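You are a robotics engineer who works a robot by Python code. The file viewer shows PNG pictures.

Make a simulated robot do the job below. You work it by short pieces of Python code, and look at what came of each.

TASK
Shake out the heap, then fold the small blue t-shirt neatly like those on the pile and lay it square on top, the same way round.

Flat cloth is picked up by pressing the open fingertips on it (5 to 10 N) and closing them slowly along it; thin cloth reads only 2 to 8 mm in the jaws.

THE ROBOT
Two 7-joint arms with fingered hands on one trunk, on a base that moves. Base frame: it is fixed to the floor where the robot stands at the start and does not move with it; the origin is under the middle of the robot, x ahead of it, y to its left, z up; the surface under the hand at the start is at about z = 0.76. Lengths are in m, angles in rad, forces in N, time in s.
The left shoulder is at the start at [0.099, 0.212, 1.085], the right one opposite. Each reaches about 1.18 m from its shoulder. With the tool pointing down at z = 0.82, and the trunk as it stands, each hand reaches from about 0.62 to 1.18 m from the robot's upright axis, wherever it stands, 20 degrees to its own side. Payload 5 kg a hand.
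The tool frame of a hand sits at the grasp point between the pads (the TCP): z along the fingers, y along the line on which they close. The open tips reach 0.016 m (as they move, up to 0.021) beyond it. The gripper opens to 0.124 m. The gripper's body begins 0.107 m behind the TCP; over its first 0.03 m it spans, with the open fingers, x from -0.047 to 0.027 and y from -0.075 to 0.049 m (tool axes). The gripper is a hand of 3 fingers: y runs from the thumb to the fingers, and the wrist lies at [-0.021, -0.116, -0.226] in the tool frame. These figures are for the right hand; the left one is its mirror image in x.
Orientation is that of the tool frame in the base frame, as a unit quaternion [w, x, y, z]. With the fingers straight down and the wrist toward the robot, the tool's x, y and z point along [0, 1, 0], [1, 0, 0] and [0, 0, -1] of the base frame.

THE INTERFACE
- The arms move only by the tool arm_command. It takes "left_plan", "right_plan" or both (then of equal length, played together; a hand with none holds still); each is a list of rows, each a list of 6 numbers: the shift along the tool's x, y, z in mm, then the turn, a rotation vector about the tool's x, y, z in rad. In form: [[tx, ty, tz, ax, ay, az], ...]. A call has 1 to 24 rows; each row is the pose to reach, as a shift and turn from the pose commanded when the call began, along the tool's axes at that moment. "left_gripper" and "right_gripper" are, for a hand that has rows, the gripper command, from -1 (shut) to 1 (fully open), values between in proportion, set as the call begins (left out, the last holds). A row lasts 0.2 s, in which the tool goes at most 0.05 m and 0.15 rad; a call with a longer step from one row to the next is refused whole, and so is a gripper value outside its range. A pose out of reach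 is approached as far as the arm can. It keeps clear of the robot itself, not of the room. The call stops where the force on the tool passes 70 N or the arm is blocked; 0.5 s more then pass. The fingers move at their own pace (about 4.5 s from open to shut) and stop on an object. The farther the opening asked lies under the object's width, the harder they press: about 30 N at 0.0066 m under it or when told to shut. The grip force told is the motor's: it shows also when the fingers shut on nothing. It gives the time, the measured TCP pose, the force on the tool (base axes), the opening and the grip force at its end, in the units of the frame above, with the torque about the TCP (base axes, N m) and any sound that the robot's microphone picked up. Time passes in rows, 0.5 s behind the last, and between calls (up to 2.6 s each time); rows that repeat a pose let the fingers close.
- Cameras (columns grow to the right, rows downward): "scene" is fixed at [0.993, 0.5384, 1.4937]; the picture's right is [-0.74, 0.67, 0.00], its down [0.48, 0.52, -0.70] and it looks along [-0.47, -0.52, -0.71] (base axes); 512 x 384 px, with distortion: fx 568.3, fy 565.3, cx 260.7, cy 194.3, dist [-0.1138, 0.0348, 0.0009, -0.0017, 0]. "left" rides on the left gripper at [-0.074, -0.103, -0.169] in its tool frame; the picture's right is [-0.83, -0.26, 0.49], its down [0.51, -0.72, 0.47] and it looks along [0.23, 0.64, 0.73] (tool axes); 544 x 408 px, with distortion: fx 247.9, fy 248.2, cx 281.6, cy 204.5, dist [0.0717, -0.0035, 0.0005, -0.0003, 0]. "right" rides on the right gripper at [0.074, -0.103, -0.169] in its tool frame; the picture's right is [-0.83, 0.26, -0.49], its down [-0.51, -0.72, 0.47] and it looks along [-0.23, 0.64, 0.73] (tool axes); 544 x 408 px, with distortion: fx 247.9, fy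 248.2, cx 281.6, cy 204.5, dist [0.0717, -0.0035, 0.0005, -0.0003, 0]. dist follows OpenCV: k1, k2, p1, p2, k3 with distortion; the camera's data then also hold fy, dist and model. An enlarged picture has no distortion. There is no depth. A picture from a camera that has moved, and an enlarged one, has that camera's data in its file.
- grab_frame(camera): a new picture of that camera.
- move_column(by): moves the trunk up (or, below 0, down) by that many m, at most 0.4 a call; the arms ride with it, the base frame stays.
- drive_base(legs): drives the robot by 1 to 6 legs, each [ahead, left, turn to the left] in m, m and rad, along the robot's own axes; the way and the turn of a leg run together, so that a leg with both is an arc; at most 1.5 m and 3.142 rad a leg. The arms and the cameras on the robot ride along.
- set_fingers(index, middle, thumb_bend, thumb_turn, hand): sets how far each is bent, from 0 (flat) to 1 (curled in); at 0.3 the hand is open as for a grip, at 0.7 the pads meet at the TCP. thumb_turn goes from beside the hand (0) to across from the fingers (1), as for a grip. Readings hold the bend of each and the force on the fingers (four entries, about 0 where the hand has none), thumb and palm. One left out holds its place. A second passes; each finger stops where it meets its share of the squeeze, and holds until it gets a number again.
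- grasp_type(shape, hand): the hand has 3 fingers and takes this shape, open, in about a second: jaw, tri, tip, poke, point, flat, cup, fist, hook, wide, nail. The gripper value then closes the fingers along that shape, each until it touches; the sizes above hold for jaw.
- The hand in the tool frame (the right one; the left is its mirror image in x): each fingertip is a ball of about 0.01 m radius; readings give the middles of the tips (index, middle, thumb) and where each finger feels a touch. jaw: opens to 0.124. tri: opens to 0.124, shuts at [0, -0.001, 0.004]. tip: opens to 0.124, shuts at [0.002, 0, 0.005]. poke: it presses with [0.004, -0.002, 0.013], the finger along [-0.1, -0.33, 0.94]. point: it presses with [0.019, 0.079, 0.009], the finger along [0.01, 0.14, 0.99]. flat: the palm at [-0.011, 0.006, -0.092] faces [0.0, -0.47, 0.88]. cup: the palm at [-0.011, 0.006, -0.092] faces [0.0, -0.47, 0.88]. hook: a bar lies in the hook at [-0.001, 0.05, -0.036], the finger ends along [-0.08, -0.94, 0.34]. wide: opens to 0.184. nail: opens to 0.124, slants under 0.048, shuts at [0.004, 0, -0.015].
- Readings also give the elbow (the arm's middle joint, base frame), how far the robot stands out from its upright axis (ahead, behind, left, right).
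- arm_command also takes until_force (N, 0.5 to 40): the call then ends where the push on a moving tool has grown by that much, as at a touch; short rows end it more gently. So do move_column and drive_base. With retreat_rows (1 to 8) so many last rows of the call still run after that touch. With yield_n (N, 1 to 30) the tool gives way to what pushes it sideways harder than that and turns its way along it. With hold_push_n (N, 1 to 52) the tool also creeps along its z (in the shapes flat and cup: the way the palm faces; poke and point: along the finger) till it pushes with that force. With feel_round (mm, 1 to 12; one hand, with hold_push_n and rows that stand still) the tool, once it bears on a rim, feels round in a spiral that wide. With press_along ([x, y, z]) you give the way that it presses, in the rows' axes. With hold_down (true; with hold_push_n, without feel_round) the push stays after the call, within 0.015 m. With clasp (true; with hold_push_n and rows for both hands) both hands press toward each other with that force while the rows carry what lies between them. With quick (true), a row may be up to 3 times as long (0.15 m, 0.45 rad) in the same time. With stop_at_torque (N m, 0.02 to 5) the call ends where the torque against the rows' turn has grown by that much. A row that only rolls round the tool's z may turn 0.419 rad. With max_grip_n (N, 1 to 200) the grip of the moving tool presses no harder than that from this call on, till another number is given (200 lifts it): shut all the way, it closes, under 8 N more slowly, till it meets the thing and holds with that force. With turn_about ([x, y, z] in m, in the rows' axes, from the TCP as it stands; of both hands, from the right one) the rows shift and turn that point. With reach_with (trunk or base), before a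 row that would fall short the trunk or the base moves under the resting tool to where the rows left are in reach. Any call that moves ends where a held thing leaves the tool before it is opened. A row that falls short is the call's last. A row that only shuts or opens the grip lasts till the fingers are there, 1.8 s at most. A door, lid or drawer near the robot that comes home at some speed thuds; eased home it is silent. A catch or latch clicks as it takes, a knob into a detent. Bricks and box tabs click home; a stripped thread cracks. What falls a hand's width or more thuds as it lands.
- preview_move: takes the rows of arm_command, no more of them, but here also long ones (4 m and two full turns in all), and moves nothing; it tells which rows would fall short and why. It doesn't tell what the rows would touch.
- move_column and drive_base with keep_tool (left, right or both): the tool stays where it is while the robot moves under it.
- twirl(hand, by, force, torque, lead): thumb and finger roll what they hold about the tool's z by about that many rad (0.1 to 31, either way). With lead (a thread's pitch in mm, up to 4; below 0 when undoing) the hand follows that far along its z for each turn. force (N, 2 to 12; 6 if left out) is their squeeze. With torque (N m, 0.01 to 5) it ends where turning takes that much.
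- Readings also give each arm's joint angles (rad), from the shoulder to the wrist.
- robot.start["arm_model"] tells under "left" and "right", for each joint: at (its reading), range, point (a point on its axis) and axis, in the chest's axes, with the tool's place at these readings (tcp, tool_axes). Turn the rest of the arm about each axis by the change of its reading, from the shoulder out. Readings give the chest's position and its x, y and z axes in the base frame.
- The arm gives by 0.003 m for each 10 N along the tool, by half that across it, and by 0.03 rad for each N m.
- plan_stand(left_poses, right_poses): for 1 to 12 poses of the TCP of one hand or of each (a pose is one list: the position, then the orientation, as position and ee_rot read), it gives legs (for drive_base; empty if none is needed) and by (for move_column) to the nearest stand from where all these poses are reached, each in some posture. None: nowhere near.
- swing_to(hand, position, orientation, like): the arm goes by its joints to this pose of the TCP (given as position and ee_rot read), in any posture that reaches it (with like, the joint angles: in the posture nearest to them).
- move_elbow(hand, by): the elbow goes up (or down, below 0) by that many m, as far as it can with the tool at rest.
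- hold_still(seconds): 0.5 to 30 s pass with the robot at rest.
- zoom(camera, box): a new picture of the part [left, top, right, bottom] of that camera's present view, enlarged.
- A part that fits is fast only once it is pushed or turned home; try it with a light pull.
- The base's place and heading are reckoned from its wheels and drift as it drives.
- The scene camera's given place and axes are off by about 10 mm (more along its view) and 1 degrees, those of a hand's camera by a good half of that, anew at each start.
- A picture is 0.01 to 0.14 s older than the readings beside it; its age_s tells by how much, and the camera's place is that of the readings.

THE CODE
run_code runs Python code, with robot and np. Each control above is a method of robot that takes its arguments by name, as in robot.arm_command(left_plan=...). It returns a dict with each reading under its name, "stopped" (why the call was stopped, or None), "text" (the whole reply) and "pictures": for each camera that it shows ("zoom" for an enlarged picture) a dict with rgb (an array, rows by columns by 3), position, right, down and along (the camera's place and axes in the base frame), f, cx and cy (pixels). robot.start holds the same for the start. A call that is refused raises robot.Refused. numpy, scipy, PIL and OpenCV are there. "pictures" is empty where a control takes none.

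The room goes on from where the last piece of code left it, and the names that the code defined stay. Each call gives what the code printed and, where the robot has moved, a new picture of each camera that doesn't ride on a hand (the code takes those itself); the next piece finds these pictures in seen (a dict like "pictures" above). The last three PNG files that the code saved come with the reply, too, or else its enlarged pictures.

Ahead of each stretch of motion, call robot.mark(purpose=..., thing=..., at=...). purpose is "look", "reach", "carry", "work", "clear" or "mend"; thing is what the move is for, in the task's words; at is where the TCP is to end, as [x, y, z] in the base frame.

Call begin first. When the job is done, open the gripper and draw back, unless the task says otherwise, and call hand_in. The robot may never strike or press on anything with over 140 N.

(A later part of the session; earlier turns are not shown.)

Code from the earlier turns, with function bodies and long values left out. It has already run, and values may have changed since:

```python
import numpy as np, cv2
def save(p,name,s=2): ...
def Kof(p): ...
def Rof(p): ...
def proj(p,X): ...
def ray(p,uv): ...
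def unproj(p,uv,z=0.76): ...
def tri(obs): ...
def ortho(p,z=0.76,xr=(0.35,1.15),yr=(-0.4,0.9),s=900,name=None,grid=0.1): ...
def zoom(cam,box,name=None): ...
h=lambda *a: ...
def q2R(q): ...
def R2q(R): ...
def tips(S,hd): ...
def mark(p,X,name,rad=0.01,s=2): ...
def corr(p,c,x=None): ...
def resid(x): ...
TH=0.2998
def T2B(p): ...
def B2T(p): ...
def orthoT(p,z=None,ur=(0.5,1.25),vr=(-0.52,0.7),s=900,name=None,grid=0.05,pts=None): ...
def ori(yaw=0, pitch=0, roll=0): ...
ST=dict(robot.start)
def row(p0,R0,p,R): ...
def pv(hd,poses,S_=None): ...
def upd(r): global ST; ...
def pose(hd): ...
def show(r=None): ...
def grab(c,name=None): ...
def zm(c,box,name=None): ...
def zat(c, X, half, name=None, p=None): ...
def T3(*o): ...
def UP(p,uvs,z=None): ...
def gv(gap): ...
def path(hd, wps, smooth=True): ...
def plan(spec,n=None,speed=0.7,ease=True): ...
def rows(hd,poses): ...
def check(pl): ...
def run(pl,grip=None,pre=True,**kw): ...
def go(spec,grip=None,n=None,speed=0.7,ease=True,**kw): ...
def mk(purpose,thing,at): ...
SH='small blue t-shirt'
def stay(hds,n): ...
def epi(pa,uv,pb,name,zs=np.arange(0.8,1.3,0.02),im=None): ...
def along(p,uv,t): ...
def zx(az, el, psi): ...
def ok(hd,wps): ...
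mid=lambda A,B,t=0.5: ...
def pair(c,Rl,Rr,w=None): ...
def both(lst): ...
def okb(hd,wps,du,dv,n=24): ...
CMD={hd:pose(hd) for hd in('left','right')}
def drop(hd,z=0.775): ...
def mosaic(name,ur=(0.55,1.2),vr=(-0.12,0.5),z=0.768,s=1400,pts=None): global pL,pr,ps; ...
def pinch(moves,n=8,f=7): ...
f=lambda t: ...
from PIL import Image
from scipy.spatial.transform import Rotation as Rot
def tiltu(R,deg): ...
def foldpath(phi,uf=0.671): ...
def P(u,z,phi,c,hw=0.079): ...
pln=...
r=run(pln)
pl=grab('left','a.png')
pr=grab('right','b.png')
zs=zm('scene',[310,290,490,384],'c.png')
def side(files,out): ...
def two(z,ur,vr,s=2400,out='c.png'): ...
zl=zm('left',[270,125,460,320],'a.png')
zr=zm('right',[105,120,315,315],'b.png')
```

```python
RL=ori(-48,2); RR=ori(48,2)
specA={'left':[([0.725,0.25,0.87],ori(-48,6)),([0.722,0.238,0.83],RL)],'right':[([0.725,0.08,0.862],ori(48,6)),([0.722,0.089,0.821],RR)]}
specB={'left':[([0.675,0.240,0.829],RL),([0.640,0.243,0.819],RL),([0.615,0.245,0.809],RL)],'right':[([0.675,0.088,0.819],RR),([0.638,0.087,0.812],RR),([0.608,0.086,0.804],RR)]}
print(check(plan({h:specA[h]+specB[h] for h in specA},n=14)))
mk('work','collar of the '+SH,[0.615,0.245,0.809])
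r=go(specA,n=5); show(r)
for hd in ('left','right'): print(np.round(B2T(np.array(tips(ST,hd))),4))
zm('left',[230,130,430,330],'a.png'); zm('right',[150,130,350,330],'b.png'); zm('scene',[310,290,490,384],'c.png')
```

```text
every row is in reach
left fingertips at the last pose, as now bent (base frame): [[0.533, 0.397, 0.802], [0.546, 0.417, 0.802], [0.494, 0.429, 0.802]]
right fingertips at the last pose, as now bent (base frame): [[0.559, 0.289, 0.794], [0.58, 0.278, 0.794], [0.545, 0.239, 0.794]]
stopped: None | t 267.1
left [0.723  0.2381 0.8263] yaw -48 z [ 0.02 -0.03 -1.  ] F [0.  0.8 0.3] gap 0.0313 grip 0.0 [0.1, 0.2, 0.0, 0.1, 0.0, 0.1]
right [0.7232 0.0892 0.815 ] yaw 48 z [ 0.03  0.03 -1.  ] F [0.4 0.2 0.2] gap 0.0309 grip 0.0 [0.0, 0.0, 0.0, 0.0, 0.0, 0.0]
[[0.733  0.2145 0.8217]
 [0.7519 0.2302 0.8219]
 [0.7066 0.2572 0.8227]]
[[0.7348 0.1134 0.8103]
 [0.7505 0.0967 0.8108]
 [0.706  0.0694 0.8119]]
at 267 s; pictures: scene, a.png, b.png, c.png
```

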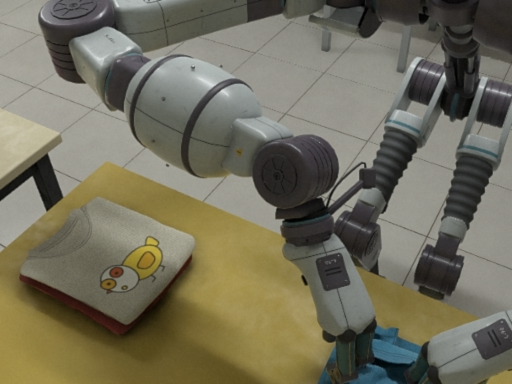

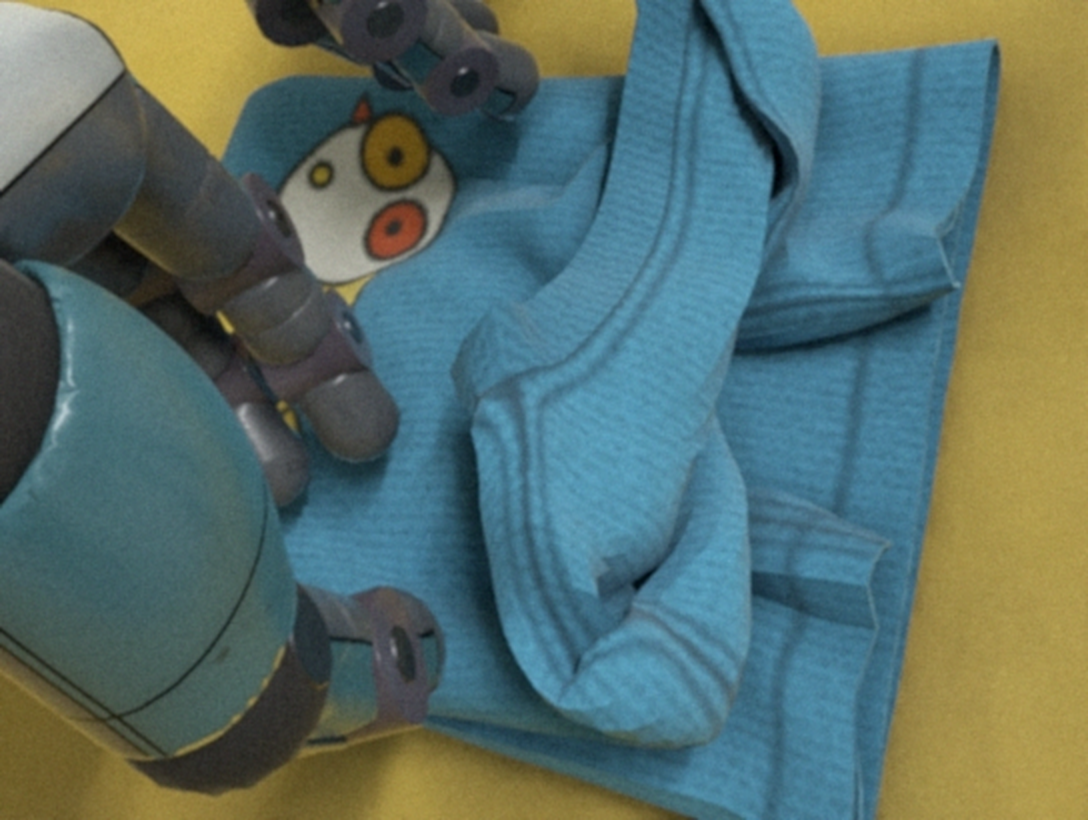

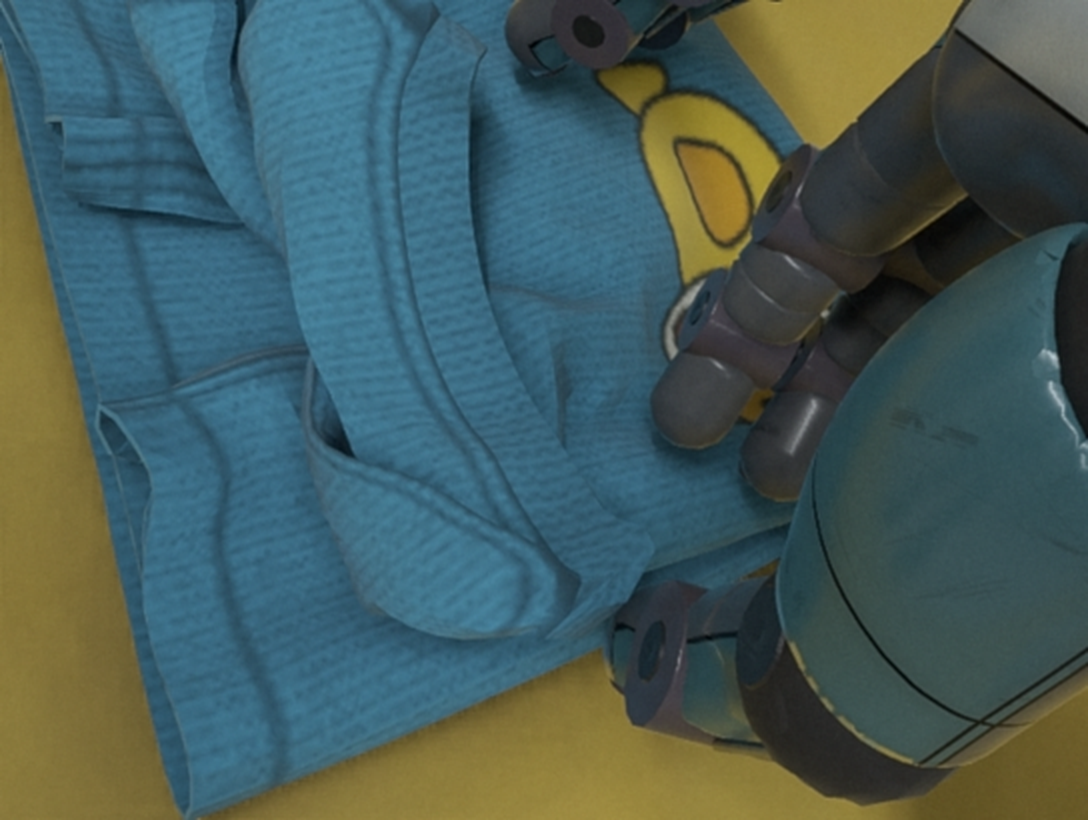

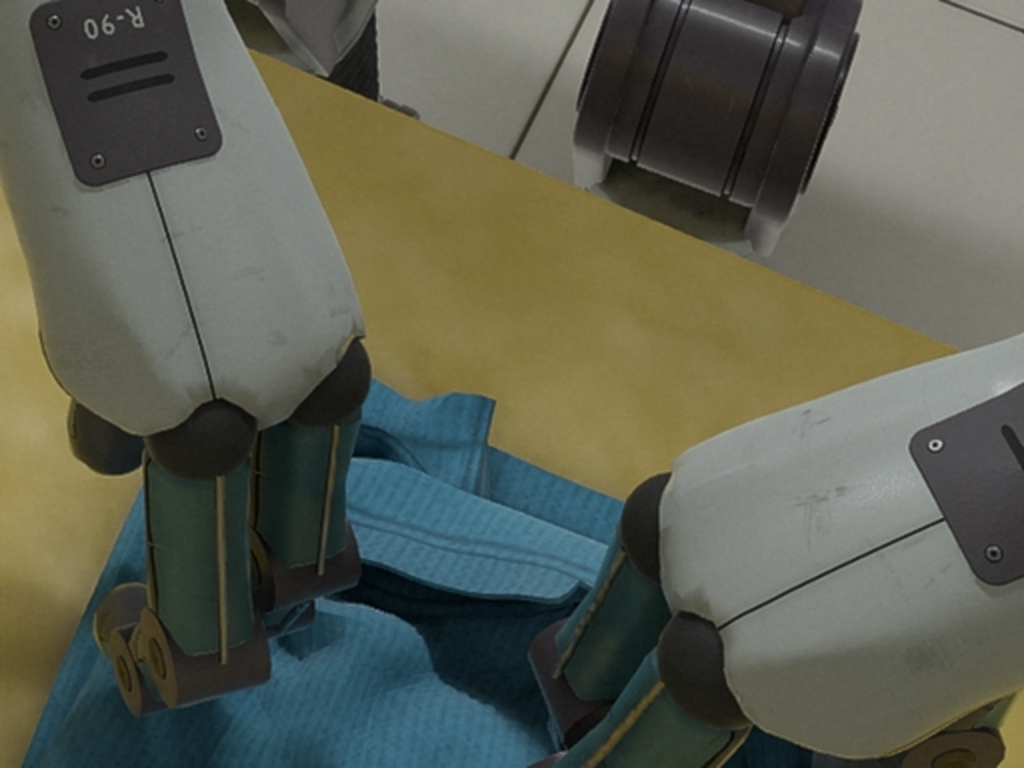

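```python
specB={'left':[([0.675,0.240,0.825],RL),([0.642,0.243,0.817],RL),([0.618,0.245,0.808],RL)],'right':[([0.675,0.088,0.817],RR),([0.640,0.087,0.811],RR),([0.612,0.086,0.803],RR)]}
r=go(specB,n=7); show(r)
pl=grab('left','a.png'); pr=grab('right','b.png'); zm('scene',[310,280,490,384],'c.png')
```

```text
stopped: None | t 268.9
left [0.6194 0.2454 0.8051] yaw -48 z [ 0.02 -0.03 -1.  ] F [0.4 0.6 0. ] gap 0.0311 grip 0.0 [0.1, 0.1, 0.1, 0.0, 0.1, 0.0]
right [0.6124 0.0866 0.7961] yaw 48 z [ 0.03  0.03 -1.  ] F [ 0.1 -0.3  0.3] gap 0.0309 grip 0.0 [0.0, 0.1, 0.0, 0.1, 0.0, 0.0]
at 269 s; pictures: scene, a.png, b.png, c.png
```

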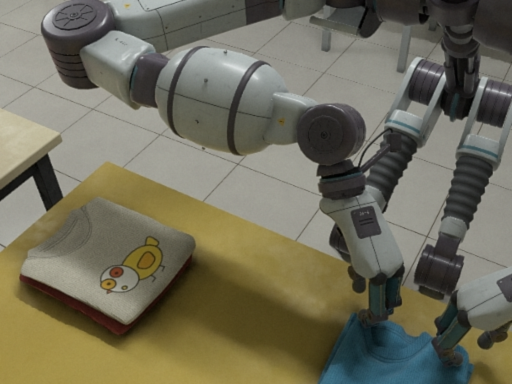

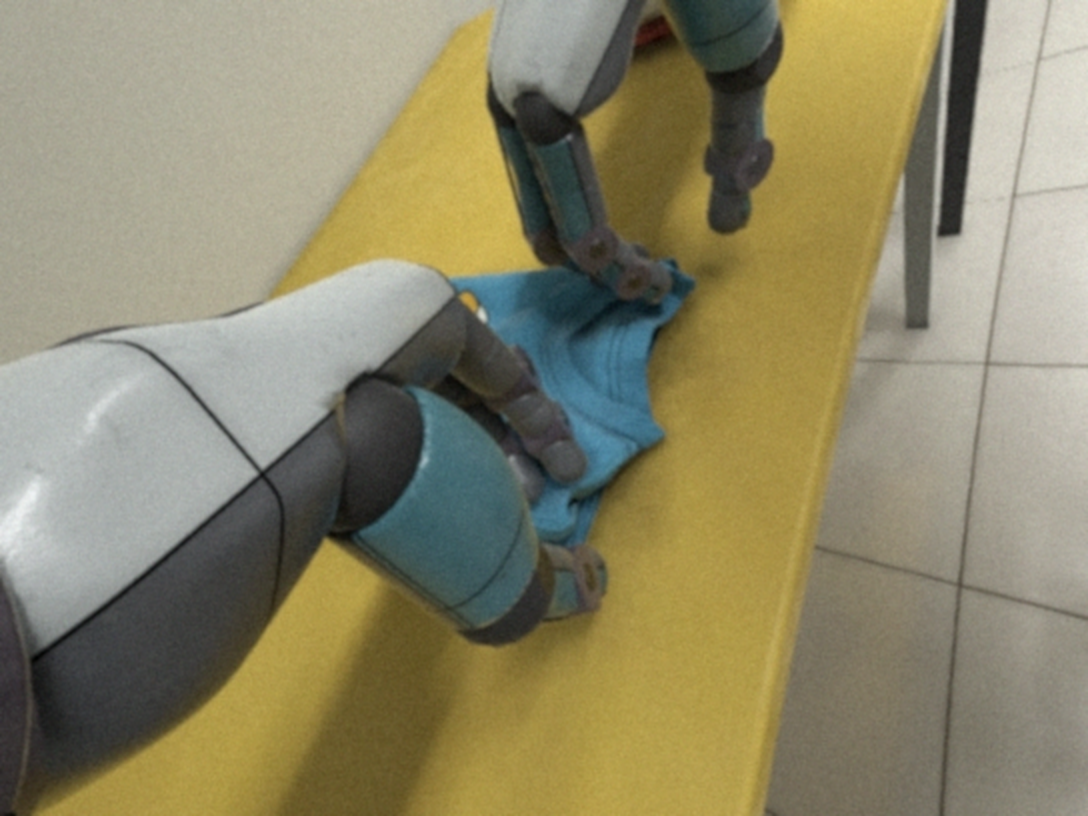

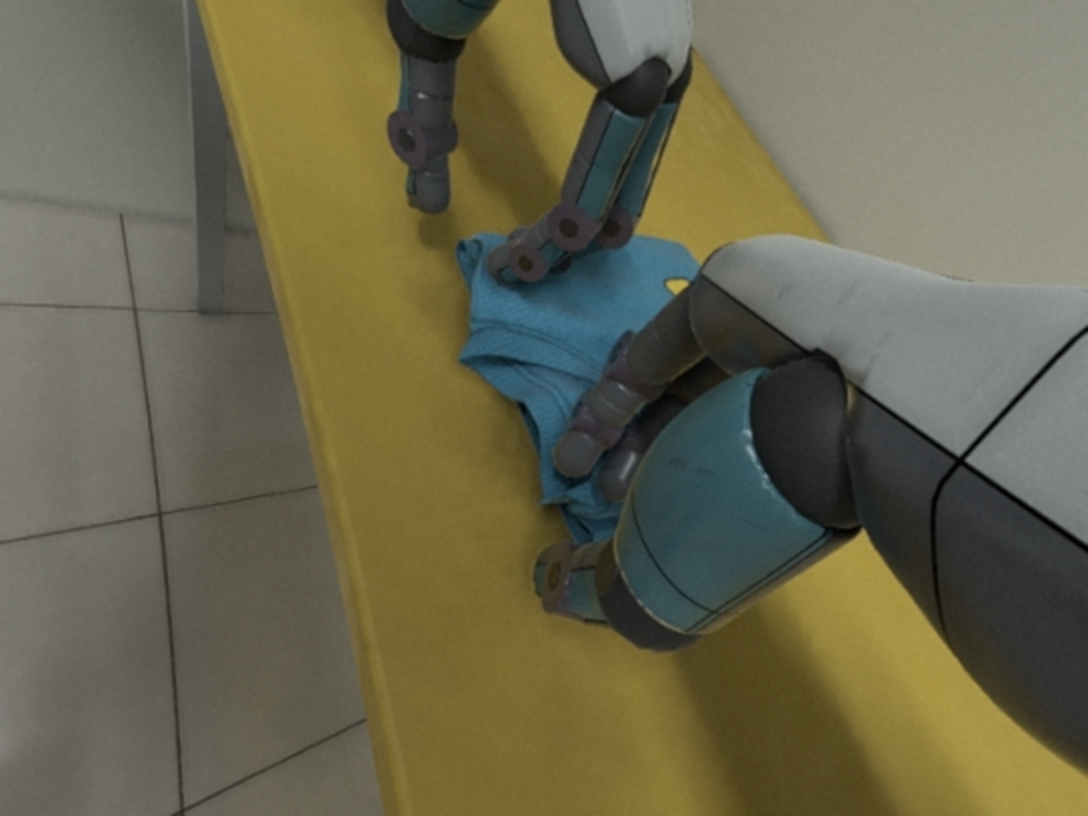

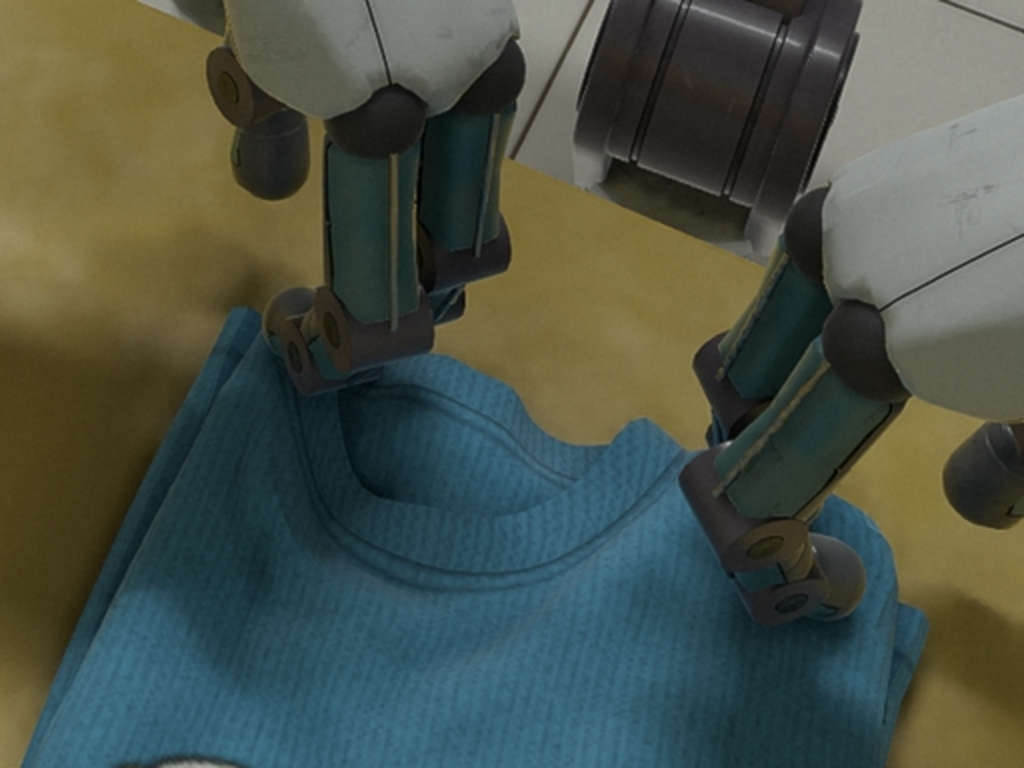

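```python
print(ST['stands out'], ST['robot x, y, heading'])
def Rz(d): return Rot.from_rotvec([0,0,np.radians(d)]).as_matrix()
bx=ST['robot x, y, heading']; B0=B2T(np.array([bx[0],bx[1],0.0])); H0=np.degrees(bx[2]-TH); print(B0,H0)
def eq(p,R,b):
    Q=Rz(H0-b[2]); return (Q@(np.array(p)-[b[0],b[1],0])+B0, Q@R)
def topile(p,R,dz=0.038):
    Q=Rz(91.5); return (Q@(np.array(p)-[0.632,0.169,0])+[0.744,-0.408,dz],Q@R)
import itertools
def test(b,ywl,ywr,pt=20):
    out={}
    for hd,g,yw in (('left',[0.645,0.247,0.785],ywl),('right',[0.647,0.089,0.782],ywr)):
        R0=ori(yw,pt); p1,R1=topile(g,R0)
        a=eq(p1+[0,0.19,0.2],R1,b); m=eq(p1+[0,0.07,0.13],R1,b); c=eq(p1,R1,b)
        up=(np.array(g)+[0.15,0,0.23],R0)
        out[hd]=[up,a,m,c]
    try:
        return check(plan(out,n=24)).split('fingertips')[0][:330]
    except Exception as e: return 'ERR '+str(e)[:200]
for b in ((0.05,-0.55,20),(0.05,-0.7,30),(0.1,-0.8,40)):
    for ywl,ywr in ((-45,45),(-55,25)):
        print(b,ywl,ywr,test(b,ywl,ywr),'\n')
```

```text
[0.62, 0.3, 0.76, 0.57] [0.0526, 0.0573, 0.293]
[0.0672 0.0392 0.    ] -0.38961130068896144
(0.05, -0.55, 20) -45 45 left hand would fall short: row 19, 20, 21, 22, 23, 24 (row 19: joint 2, 6 at its end (1 is at the shoulder); short by 0.043 m and 0.0 rad; the last pose is in reach with the trunk moved by 0.05 m; with reach_with the robot looks for a place from which the rows are in reach)
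left  

(0.05, -0.55, 20) -55 25 left hand would fall short: row 19, 20, 21, 22, 23, 24 (row 19: joint 2 at its end (1 is at the shoulder); short by 0.006 m and 0.0 rad; the last pose is in reach with the trunk moved by 0.05 m; with reach_with the robot looks for a place from which the rows are in reach)
left  

(0.05, -0.7, 30) -45 45 left hand would fall short: row 20, 21, 22, 23, 24 (row 20: joint 2 at its end (1 is at the shoulder); short by 0.039 m and 0.0 rad; the last pose is in reach with the trunk moved by 0.1 m; with reach_with the robot looks for a place from which the rows are in reach)
left  

(0.05, -0.7, 30) -55 25 left hand would fall short: row 21, 22, 23, 24 (row 21: joint 2 at its end (1 is at the shoulder); short by 0.021 m and 0.0 rad; the last pose is in reach with the trunk moved by -0.1 m; with reach_with the robot looks for a place from which the rows are in reach)
left  

(0.1, -0.8, 40) -45 45 left hand would fall short: row 20, 21, 22, 23, 24 (row 20: joint 2 at its end (1 is at the shoulder); short by 0.022 m and 0.0 rad; the last pose is in reach with the trunk moved by 0.1 m; with reach_with the robot looks for a place from which the rows are in reach)
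left  

(0.1, -0.8, 40) -55 25 left hand would fall short: row 22, 23, 24 (row 22: joint 2 at its end (1 is at the shoulder); short by 0.019 m and 0.0 rad; the last pose is in reach with the trunk moved by -0.1 m; with reach_with the robot looks for a place from which the rows are in reach)
left
at 269 s; pictures: scene
```

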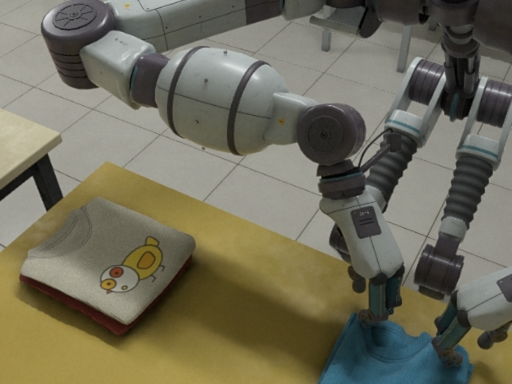

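```python
def test(b,ywl,ywr,ptl=20,ptr=20):
    out={}
    for hd,g,yw,pt in (('left',[0.645,0.247,0.785],ywl,ptl),('right',[0.647,0.089,0.782],ywr,ptr)):
        R0=ori(yw,pt); p1,R1=topile(g,R0)
        a=eq(p1+[0,0.19,0.2],R1,b); m=eq(p1+[0,0.07,0.13],R1,b); c=eq(p1,R1,b)
        up=(np.array(g)+[0.15,0,0.23],R0)
        out[hd]=[up,a,m,c]
    try:
        return ' | '.join(l[:150] for l in check(plan(out,n=24)).split('\n') if 'fingertips' not in l)
    except Exception as e: return 'ERR '+str(e)[:200]
for b in ((0.05,-0.55,0),(0.05,-0.55,10),(0.07,-0.7,10),(0.07,-0.7,20),(0.1,-0.85,28)):
    for ywl,ywr in ((-45,45),(-55,30)):
        print(b,ywl,ywr,test(b,ywl,ywr))
```

```text
(0.05, -0.55, 0) -45 45 left hand would fall short: row 24 (row 24: joint 2, 6 at its end (1 is at the shoulder); short by 0.011 m and 0.0 rad; the last pose is in reach with | right hand would fall short: row 17, 18 (row 17: joint 2 at its end (1 is at the shoulder); short by 0.003 m and 0.035 rad; another posture of the arm
(0.05, -0.55, 0) -55 30 every row is in reach
(0.05, -0.55, 10) -45 45 left hand would fall short: row 21, 22, 23, 24 (row 21: joint 2, 6 at its end (1 is at the shoulder); short by 0.023 m and 0.017 rad; the last pose is
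(0.05, -0.55, 10) -55 30 left hand would fall short: row 22, 23, 24 (row 22: joint 2, 6 at its end (1 is at the shoulder); short by 0.012 m and 0.0 rad; the last pose is in re
(0.07, -0.7, 10) -45 45 right hand would fall short: row 16, 17, 18, 19 (row 16: joint 2 at its end (1 is at the shoulder); short by 0.006 m and 0.035 rad; another posture of
(0.07, -0.7, 10) -55 30 every row is in reach
(0.07, -0.7, 20) -45 45 every row is in reach
(0.07, -0.7, 20) -55 30 every row is in reach
(0.1, -0.85, 28) -45 45 right hand would fall short: row 16, 17, 18 (row 16: the arm is stretched; short by 0.014 m and 0.122 rad; another posture of the arm reaches the last
(0.1, -0.85, 28) -55 30 every row is in reach
at 269 s; pictures: scene
```

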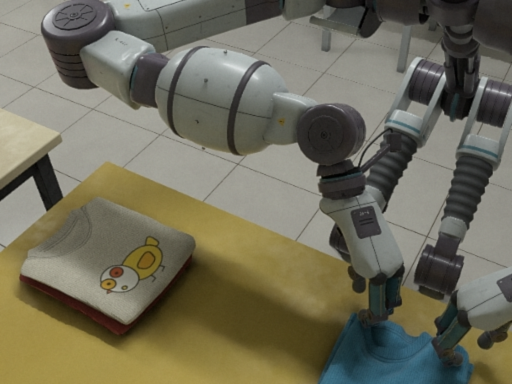

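```python
mk('reach','folded '+SH,[0.664,0.25,0.785])
pln=plan({'left':[([0.625,0.25,0.835],ori(-50,5)),([0.662,0.256,0.84],ori(-55,11))],'right':[([0.617,0.084,0.828],ori(44,5)),([0.640,0.086,0.835],ori(32,11))]},n=5); print(check(pln)[:120])
r=run(pln,grip={'left':0.047,'right':0.05}); show(r)
pl=grab('left','a.png'); pr=grab('right','b.png')
two(0.778,(0.58,0.90),(0.02,0.32))
```

```text
every row is in reach
left fingertips at the last pose, as now bent (base frame): [[0.574, 0.419, 0.836], [0.588, 0.438,
stopped: None | t 270.5
left [0.6641 0.2558 0.8366] yaw -55 z [ 0.11 -0.16 -0.98] F [0.1 0.2 0. ] gap 0.0462 grip 0.0 [0.1, 0.1, 0.1, 0.0, 0.0, 0.0]
right [0.6413 0.0861 0.8285] yaw 32 z [ 0.16  0.1  -0.98] F [ 0.  -0.3  0.1] gap 0.0493 grip 0.2 [0.0, 0.0, 0.0, 0.1, 0.1, 0.0]
at 271 s; pictures: scene, o1.png, o2.png, c.png
```

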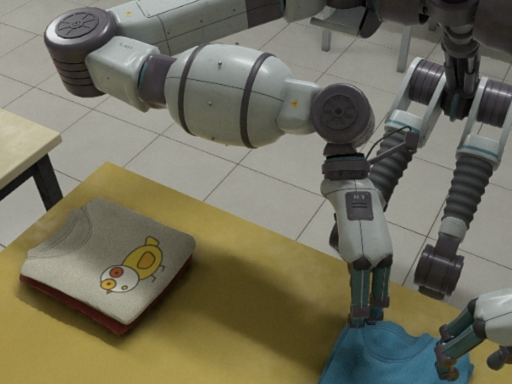

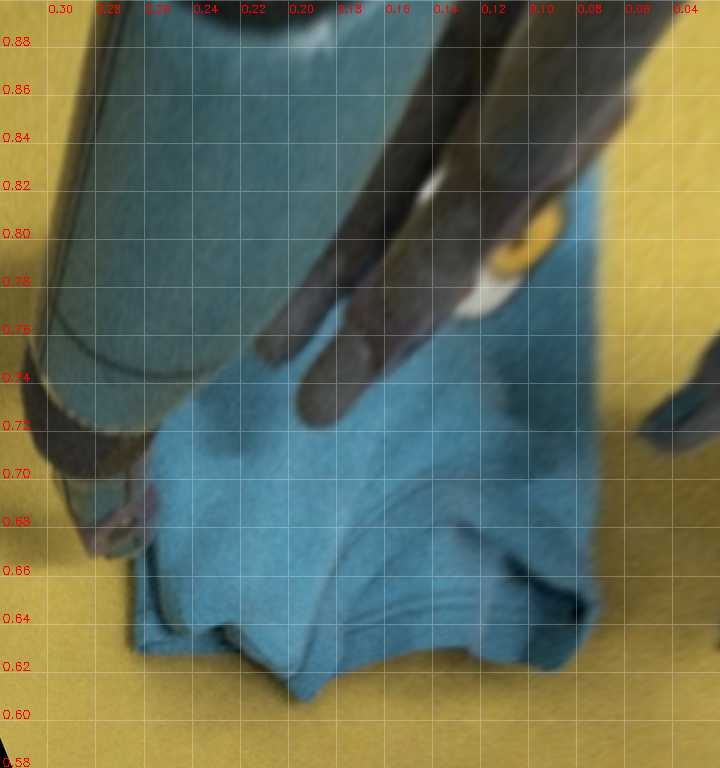

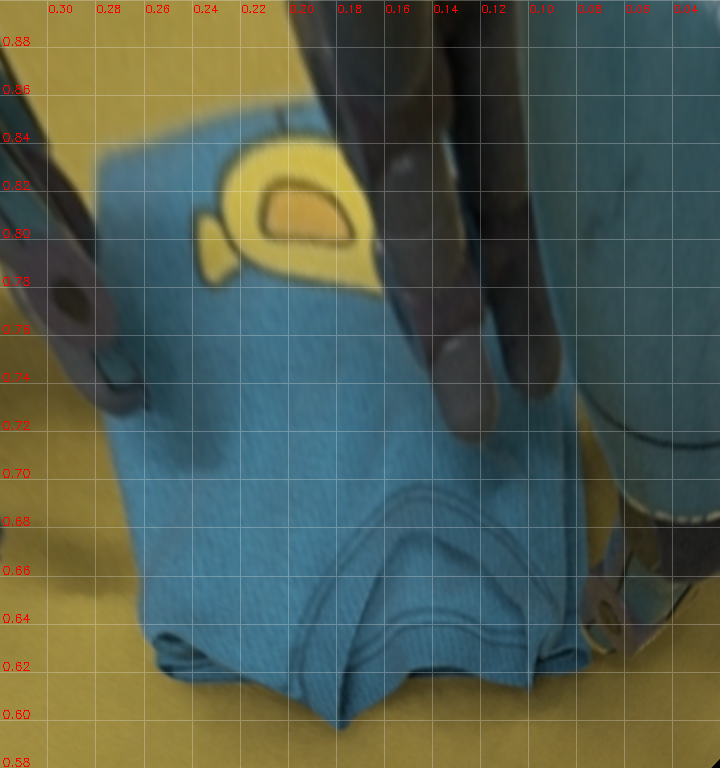

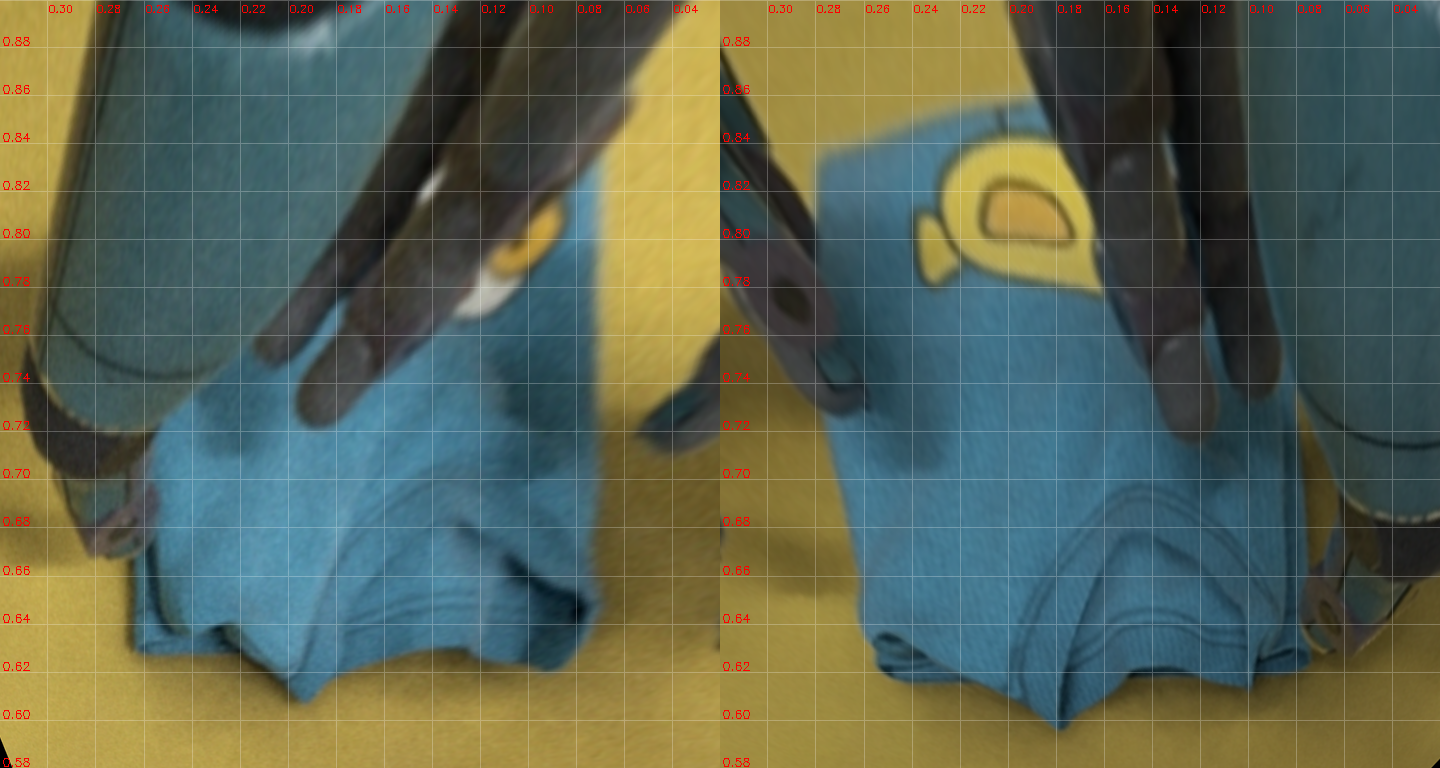

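```python
r=go({'left':[([0.660,0.2535,0.797],None)],'right':[([0.643,0.0885,0.796],None)]},n=4)
r=run(stay(['left','right'],5),pre=False,hold_push_n=8); show(r)
for hd in ('left','right'): print(np.round(B2T(np.array(tips(ST,hd))),4))
zm('left',[220,160,420,340],'a.png'); zm('right',[180,160,380,340],'b.png')
```

```text
stopped: None | t 273.5
left [0.6619 0.2519 0.7871] yaw -55 z [ 0.1  -0.16 -0.98] F [0.1 1.  7.5] gap 0.0462 grip 0.1 [0.0, 0.0, 0.0, 0.0, 7.1, 0.0]
right [0.645  0.0901 0.7804] yaw 32 z [ 0.16  0.1  -0.98] F [-0.8 -0.7  8.4] gap 0.0496 grip 0.0 [0.1, 0.0, 0.0, 0.0, 7.9, 0.0]
[[0.6741 0.2201 0.7886]
 [0.6945 0.233  0.7879]
 [0.6437 0.2789 0.7771]]
[[0.6686 0.1165 0.782 ]
 [0.6828 0.0963 0.7825]
 [0.616  0.0715 0.7712]]
at 273 s; pictures: scene, a.png, b.png
```

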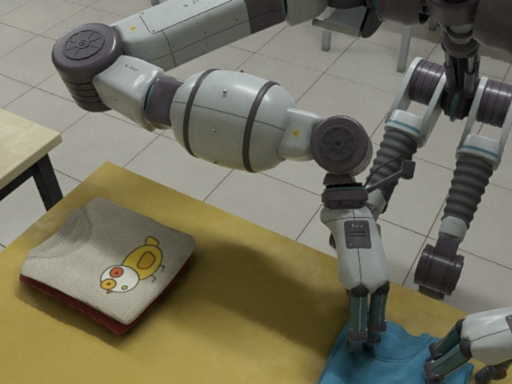

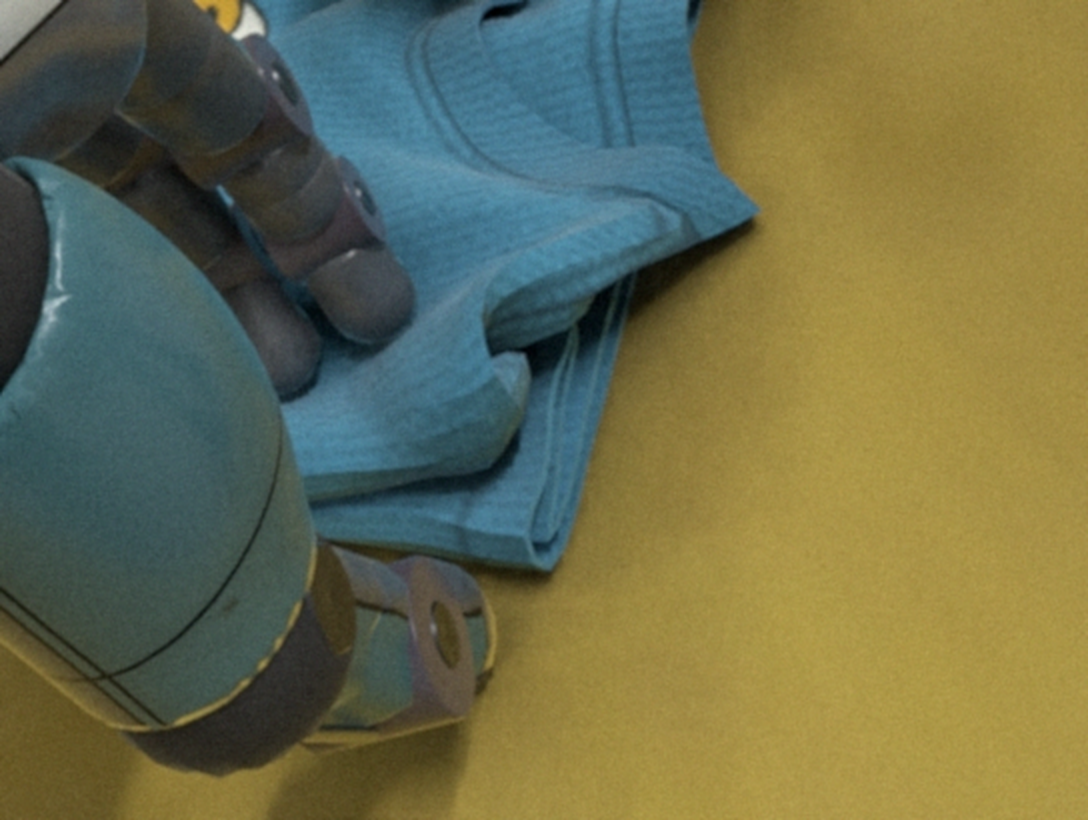

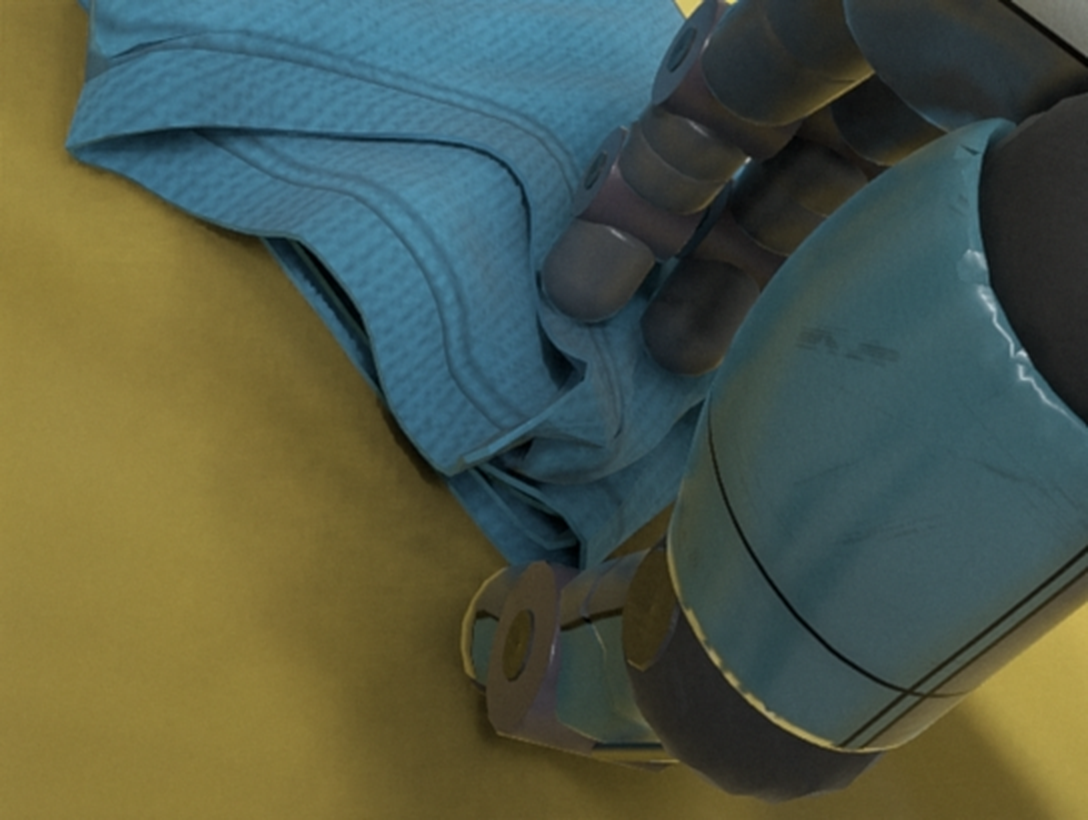

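```python
pl_={}
for hd,yw in (('left',-55),('right',32)):
    p=CMD[hd][0].copy(); d=np.array([np.cos(np.radians(yw)),np.sin(np.radians(yw)),0])
    pl_[hd]=[(p+(d*0.017+[0,0,-0.003])*min(1,(i+1)/8),ori(yw,11+10*min(1,(i+1)/8))) for i in range(11)]
r=run(pl_,grip={'left':0.0,'right':0.0},pre=False,hold_push_n=8); show(r)
for hd in ('left','right'): print(np.round(B2T(np.array(tips(ST,hd))),4))
zm('left',[220,160,420,340],'a.png'); zm('right',[180,160,380,340],'b.png'); zm('scene',[310,280,490,384],'c.png')
```

```text
stopped: None | t 276.2
left [0.6705 0.238  0.786 ] yaw -55 z [ 0.2  -0.3  -0.93] F [-0.8 -0.3  5.4] gap 0.0 grip 30.2 [0.0, 0.1, 0.0, 0.1, 1.4, 0.0]
right [0.6596 0.0989 0.7791] yaw 32 z [ 0.31  0.19 -0.93] F [-0.8  1.   4.7] gap 0.0 grip 29.7 [0.0, 0.0, 0.0, 0.0, 0.0, 0.0]
[[0.6683 0.2278 0.7824]
 [0.688  0.2414 0.7845]
 [0.6654 0.2483 0.7783]]
[[0.6603 0.1104 0.7767]
 [0.6741 0.0886 0.7778]
 [0.6506 0.0923 0.7712]]
at 277 s; pictures: scene, a.png, b.png, c.png
```

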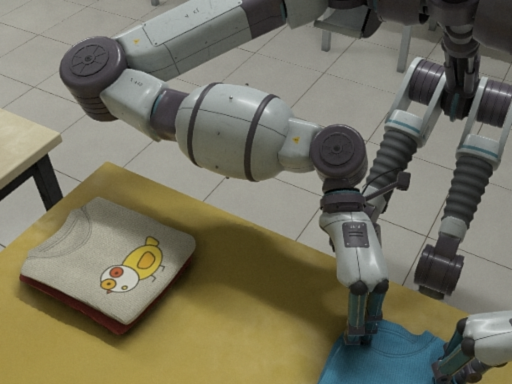

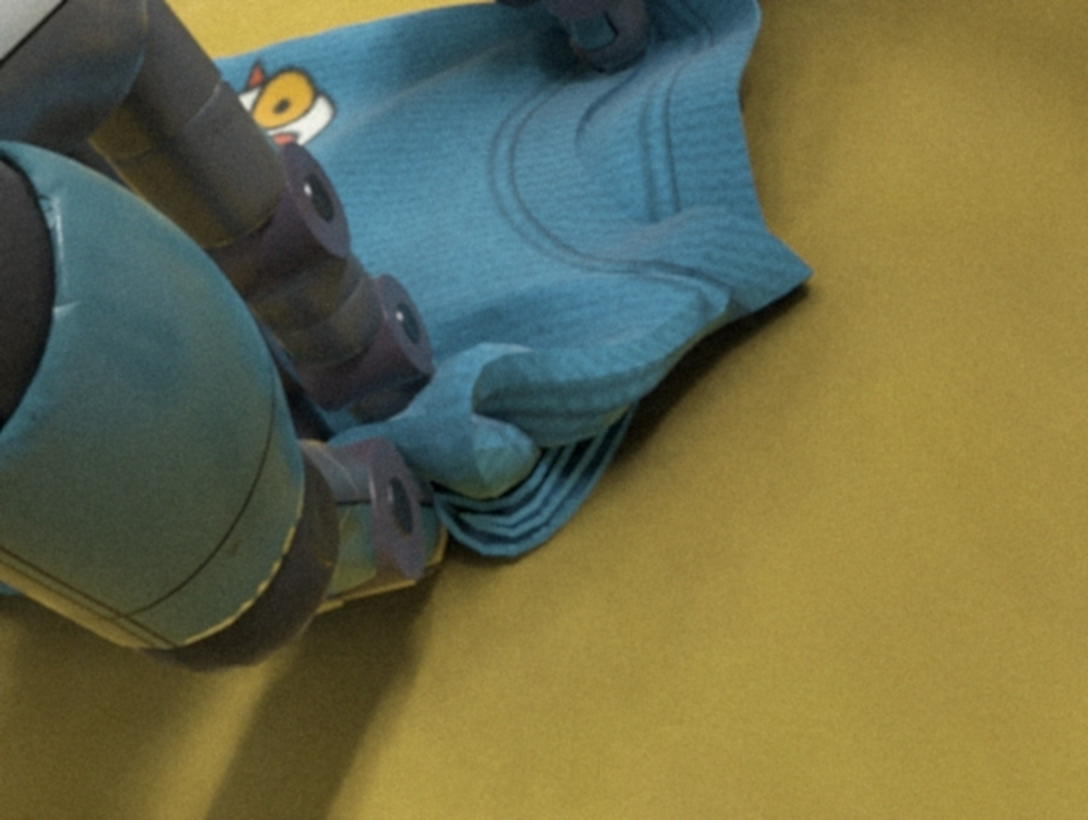

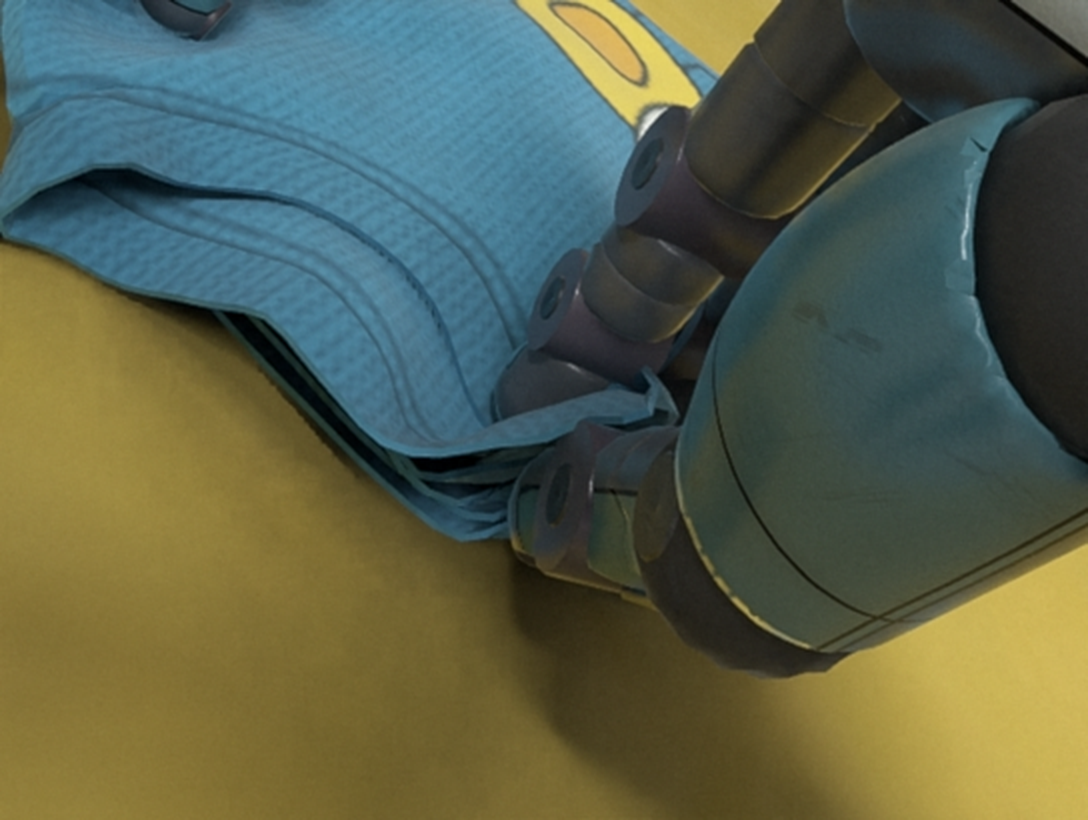

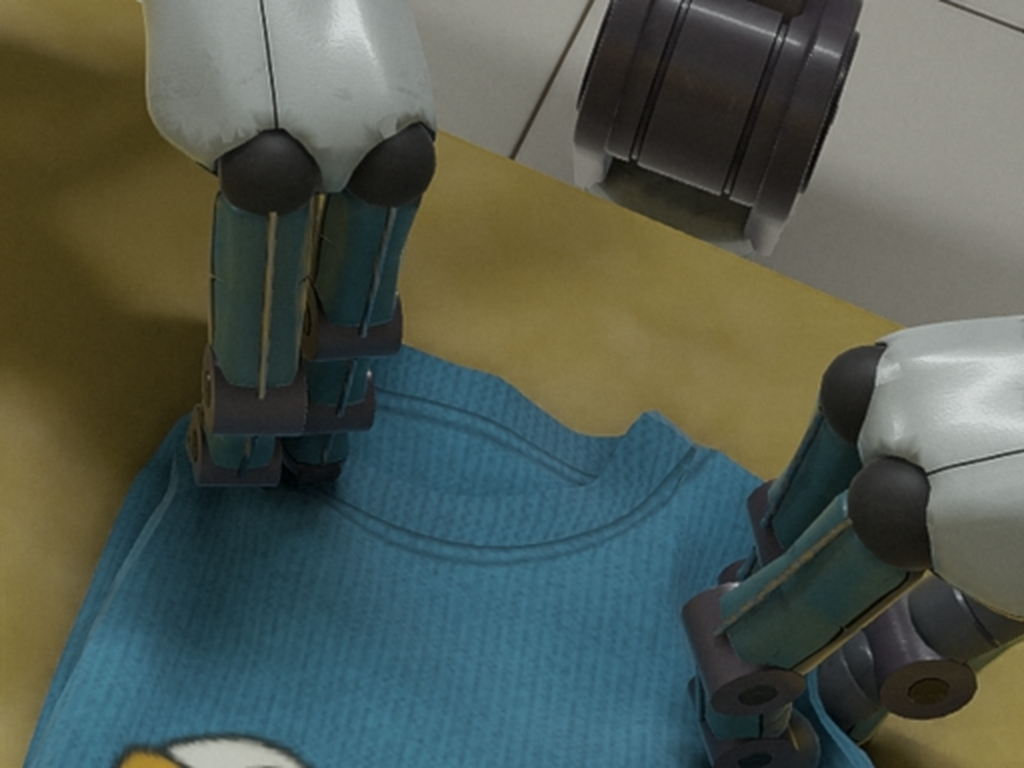

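```python
G={hd:(pose(hd)[0].copy(),CMD[hd][1].copy()) for hd in ('left','right')}
C0=(G['left'][0]+G['right'][0])/2; print(C0)
def pair(c,psi,dz=0.0,sp=0.0,tilt=0):
    Q=Rz(psi); o={}
    for hd,s in (('left',1),('right',-1)):
        o[hd]=(np.array(c)+Q@(G[hd][0]-C0+[0,s*sp,-s*dz]),Q@tiltu(G[hd][1],tilt))
    return o
def seq(lst,b=None):
    return {hd:[(eq(*o[hd],b) if b else o[hd]) for o in lst] for hd in ('left','right')}
def brief(pl): return ' | '.join(l[:140] for l in check(pl).split('\n') if 'fingertips' not in l)
PSI=89
def full(b):
    lift=seq([pair([0.72,0.168,0.90],0),pair([0.80,0.168,1.05],0)])
    lay=seq([pair([0.742,-0.20,1.06],PSI),pair([0.742,-0.20,1.02],PSI),pair([0.743,-0.31,0.94],PSI),pair([0.744,-0.38,0.822],PSI)],b)
    mid=(np.array([0.80,0.168,1.05])+(lay['left'][0][0]+lay['right'][0][0])/2)/2
    m=seq([pair(mid,(PSI-b[2])/2)])
    return {hd:lift[hd]+m[hd]+lay[hd] for hd in lift}
for b in ((0.067,-0.50,0),(0.067,-0.55,0),(0.067,-0.60,0),(0.067,-0.65,0),(0.03,-0.55,0),(0.067,-0.62,8),(0.067,-0.68,15),(0.03,-0.65,12)):
    print(b,brief(plan(full(b),n=24)))
```

```text
[0.6651 0.1685 0.7826]
(0.067, -0.5, 0) left hand would fall short: row 18, 19, 20, 21, 22 (row 18: joint 4 at its end (1 is at the shoulder); short by 0.025 m and 0.0 rad; the las
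(0.067, -0.55, 0) left hand would fall short: row 18, 19, 20, 21, 22, 23, 24 (row 18: joint 4 at its end (1 is at the shoulder); short by 0.01 m and 0.0 rad; 
(0.067, -0.6, 0) left hand would fall short: row 19, 20, 21, 22, 23, 24 (row 19: joint 4 at its end (1 is at the shoulder); short by 0.022 m and 0.0 rad; ano
(0.067, -0.65, 0) left hand would fall short: row 20, 21, 22, 23, 24 (row 20: joint 4 at its end (1 is at the shoulder); short by 0.04 m and 0.0 rad; the last
(0.03, -0.55, 0) every row is in reach
(0.067, -0.62, 8) every row is in reach
(0.067, -0.68, 15) every row is in reach
(0.03, -0.65, 12) every row is in reach
at 280 s; pictures: scene
```

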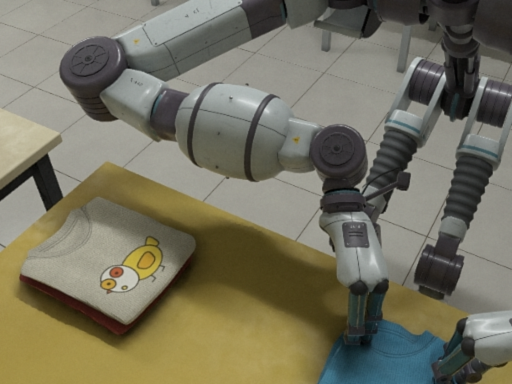

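```python
mk('carry','folded '+SH,[0.744,-0.38,0.822])
pln=plan(seq([pair([0.672,0.1685,0.82],0,0.001),pair([0.705,0.169,0.885],0,0.003,0.002)]),n=5); print(brief(pln))
r=run(pln); show(r)
pl=grab('left','a.png'); pr=grab('right','b.png')
```

```text
every row is in reach
stopped: None | t 282.0
left [0.7112 0.2419 0.8836] yaw -55 z [ 0.21 -0.3  -0.93] F [-0.3 -0.1 -0.5] gap 0.0 grip 30.5 [0.1, 0.0, 0.0, 0.0, 0.0, 0.1]
right [0.7009 0.098  0.8818] yaw 32 z [ 0.31  0.19 -0.93] F [-0.4  0.2  0. ] gap 0.0 grip 29.5 [0.0, 0.1, 0.0, 0.0, 0.0, 0.0]
at 283 s; pictures: scene, a.png, b.png
```

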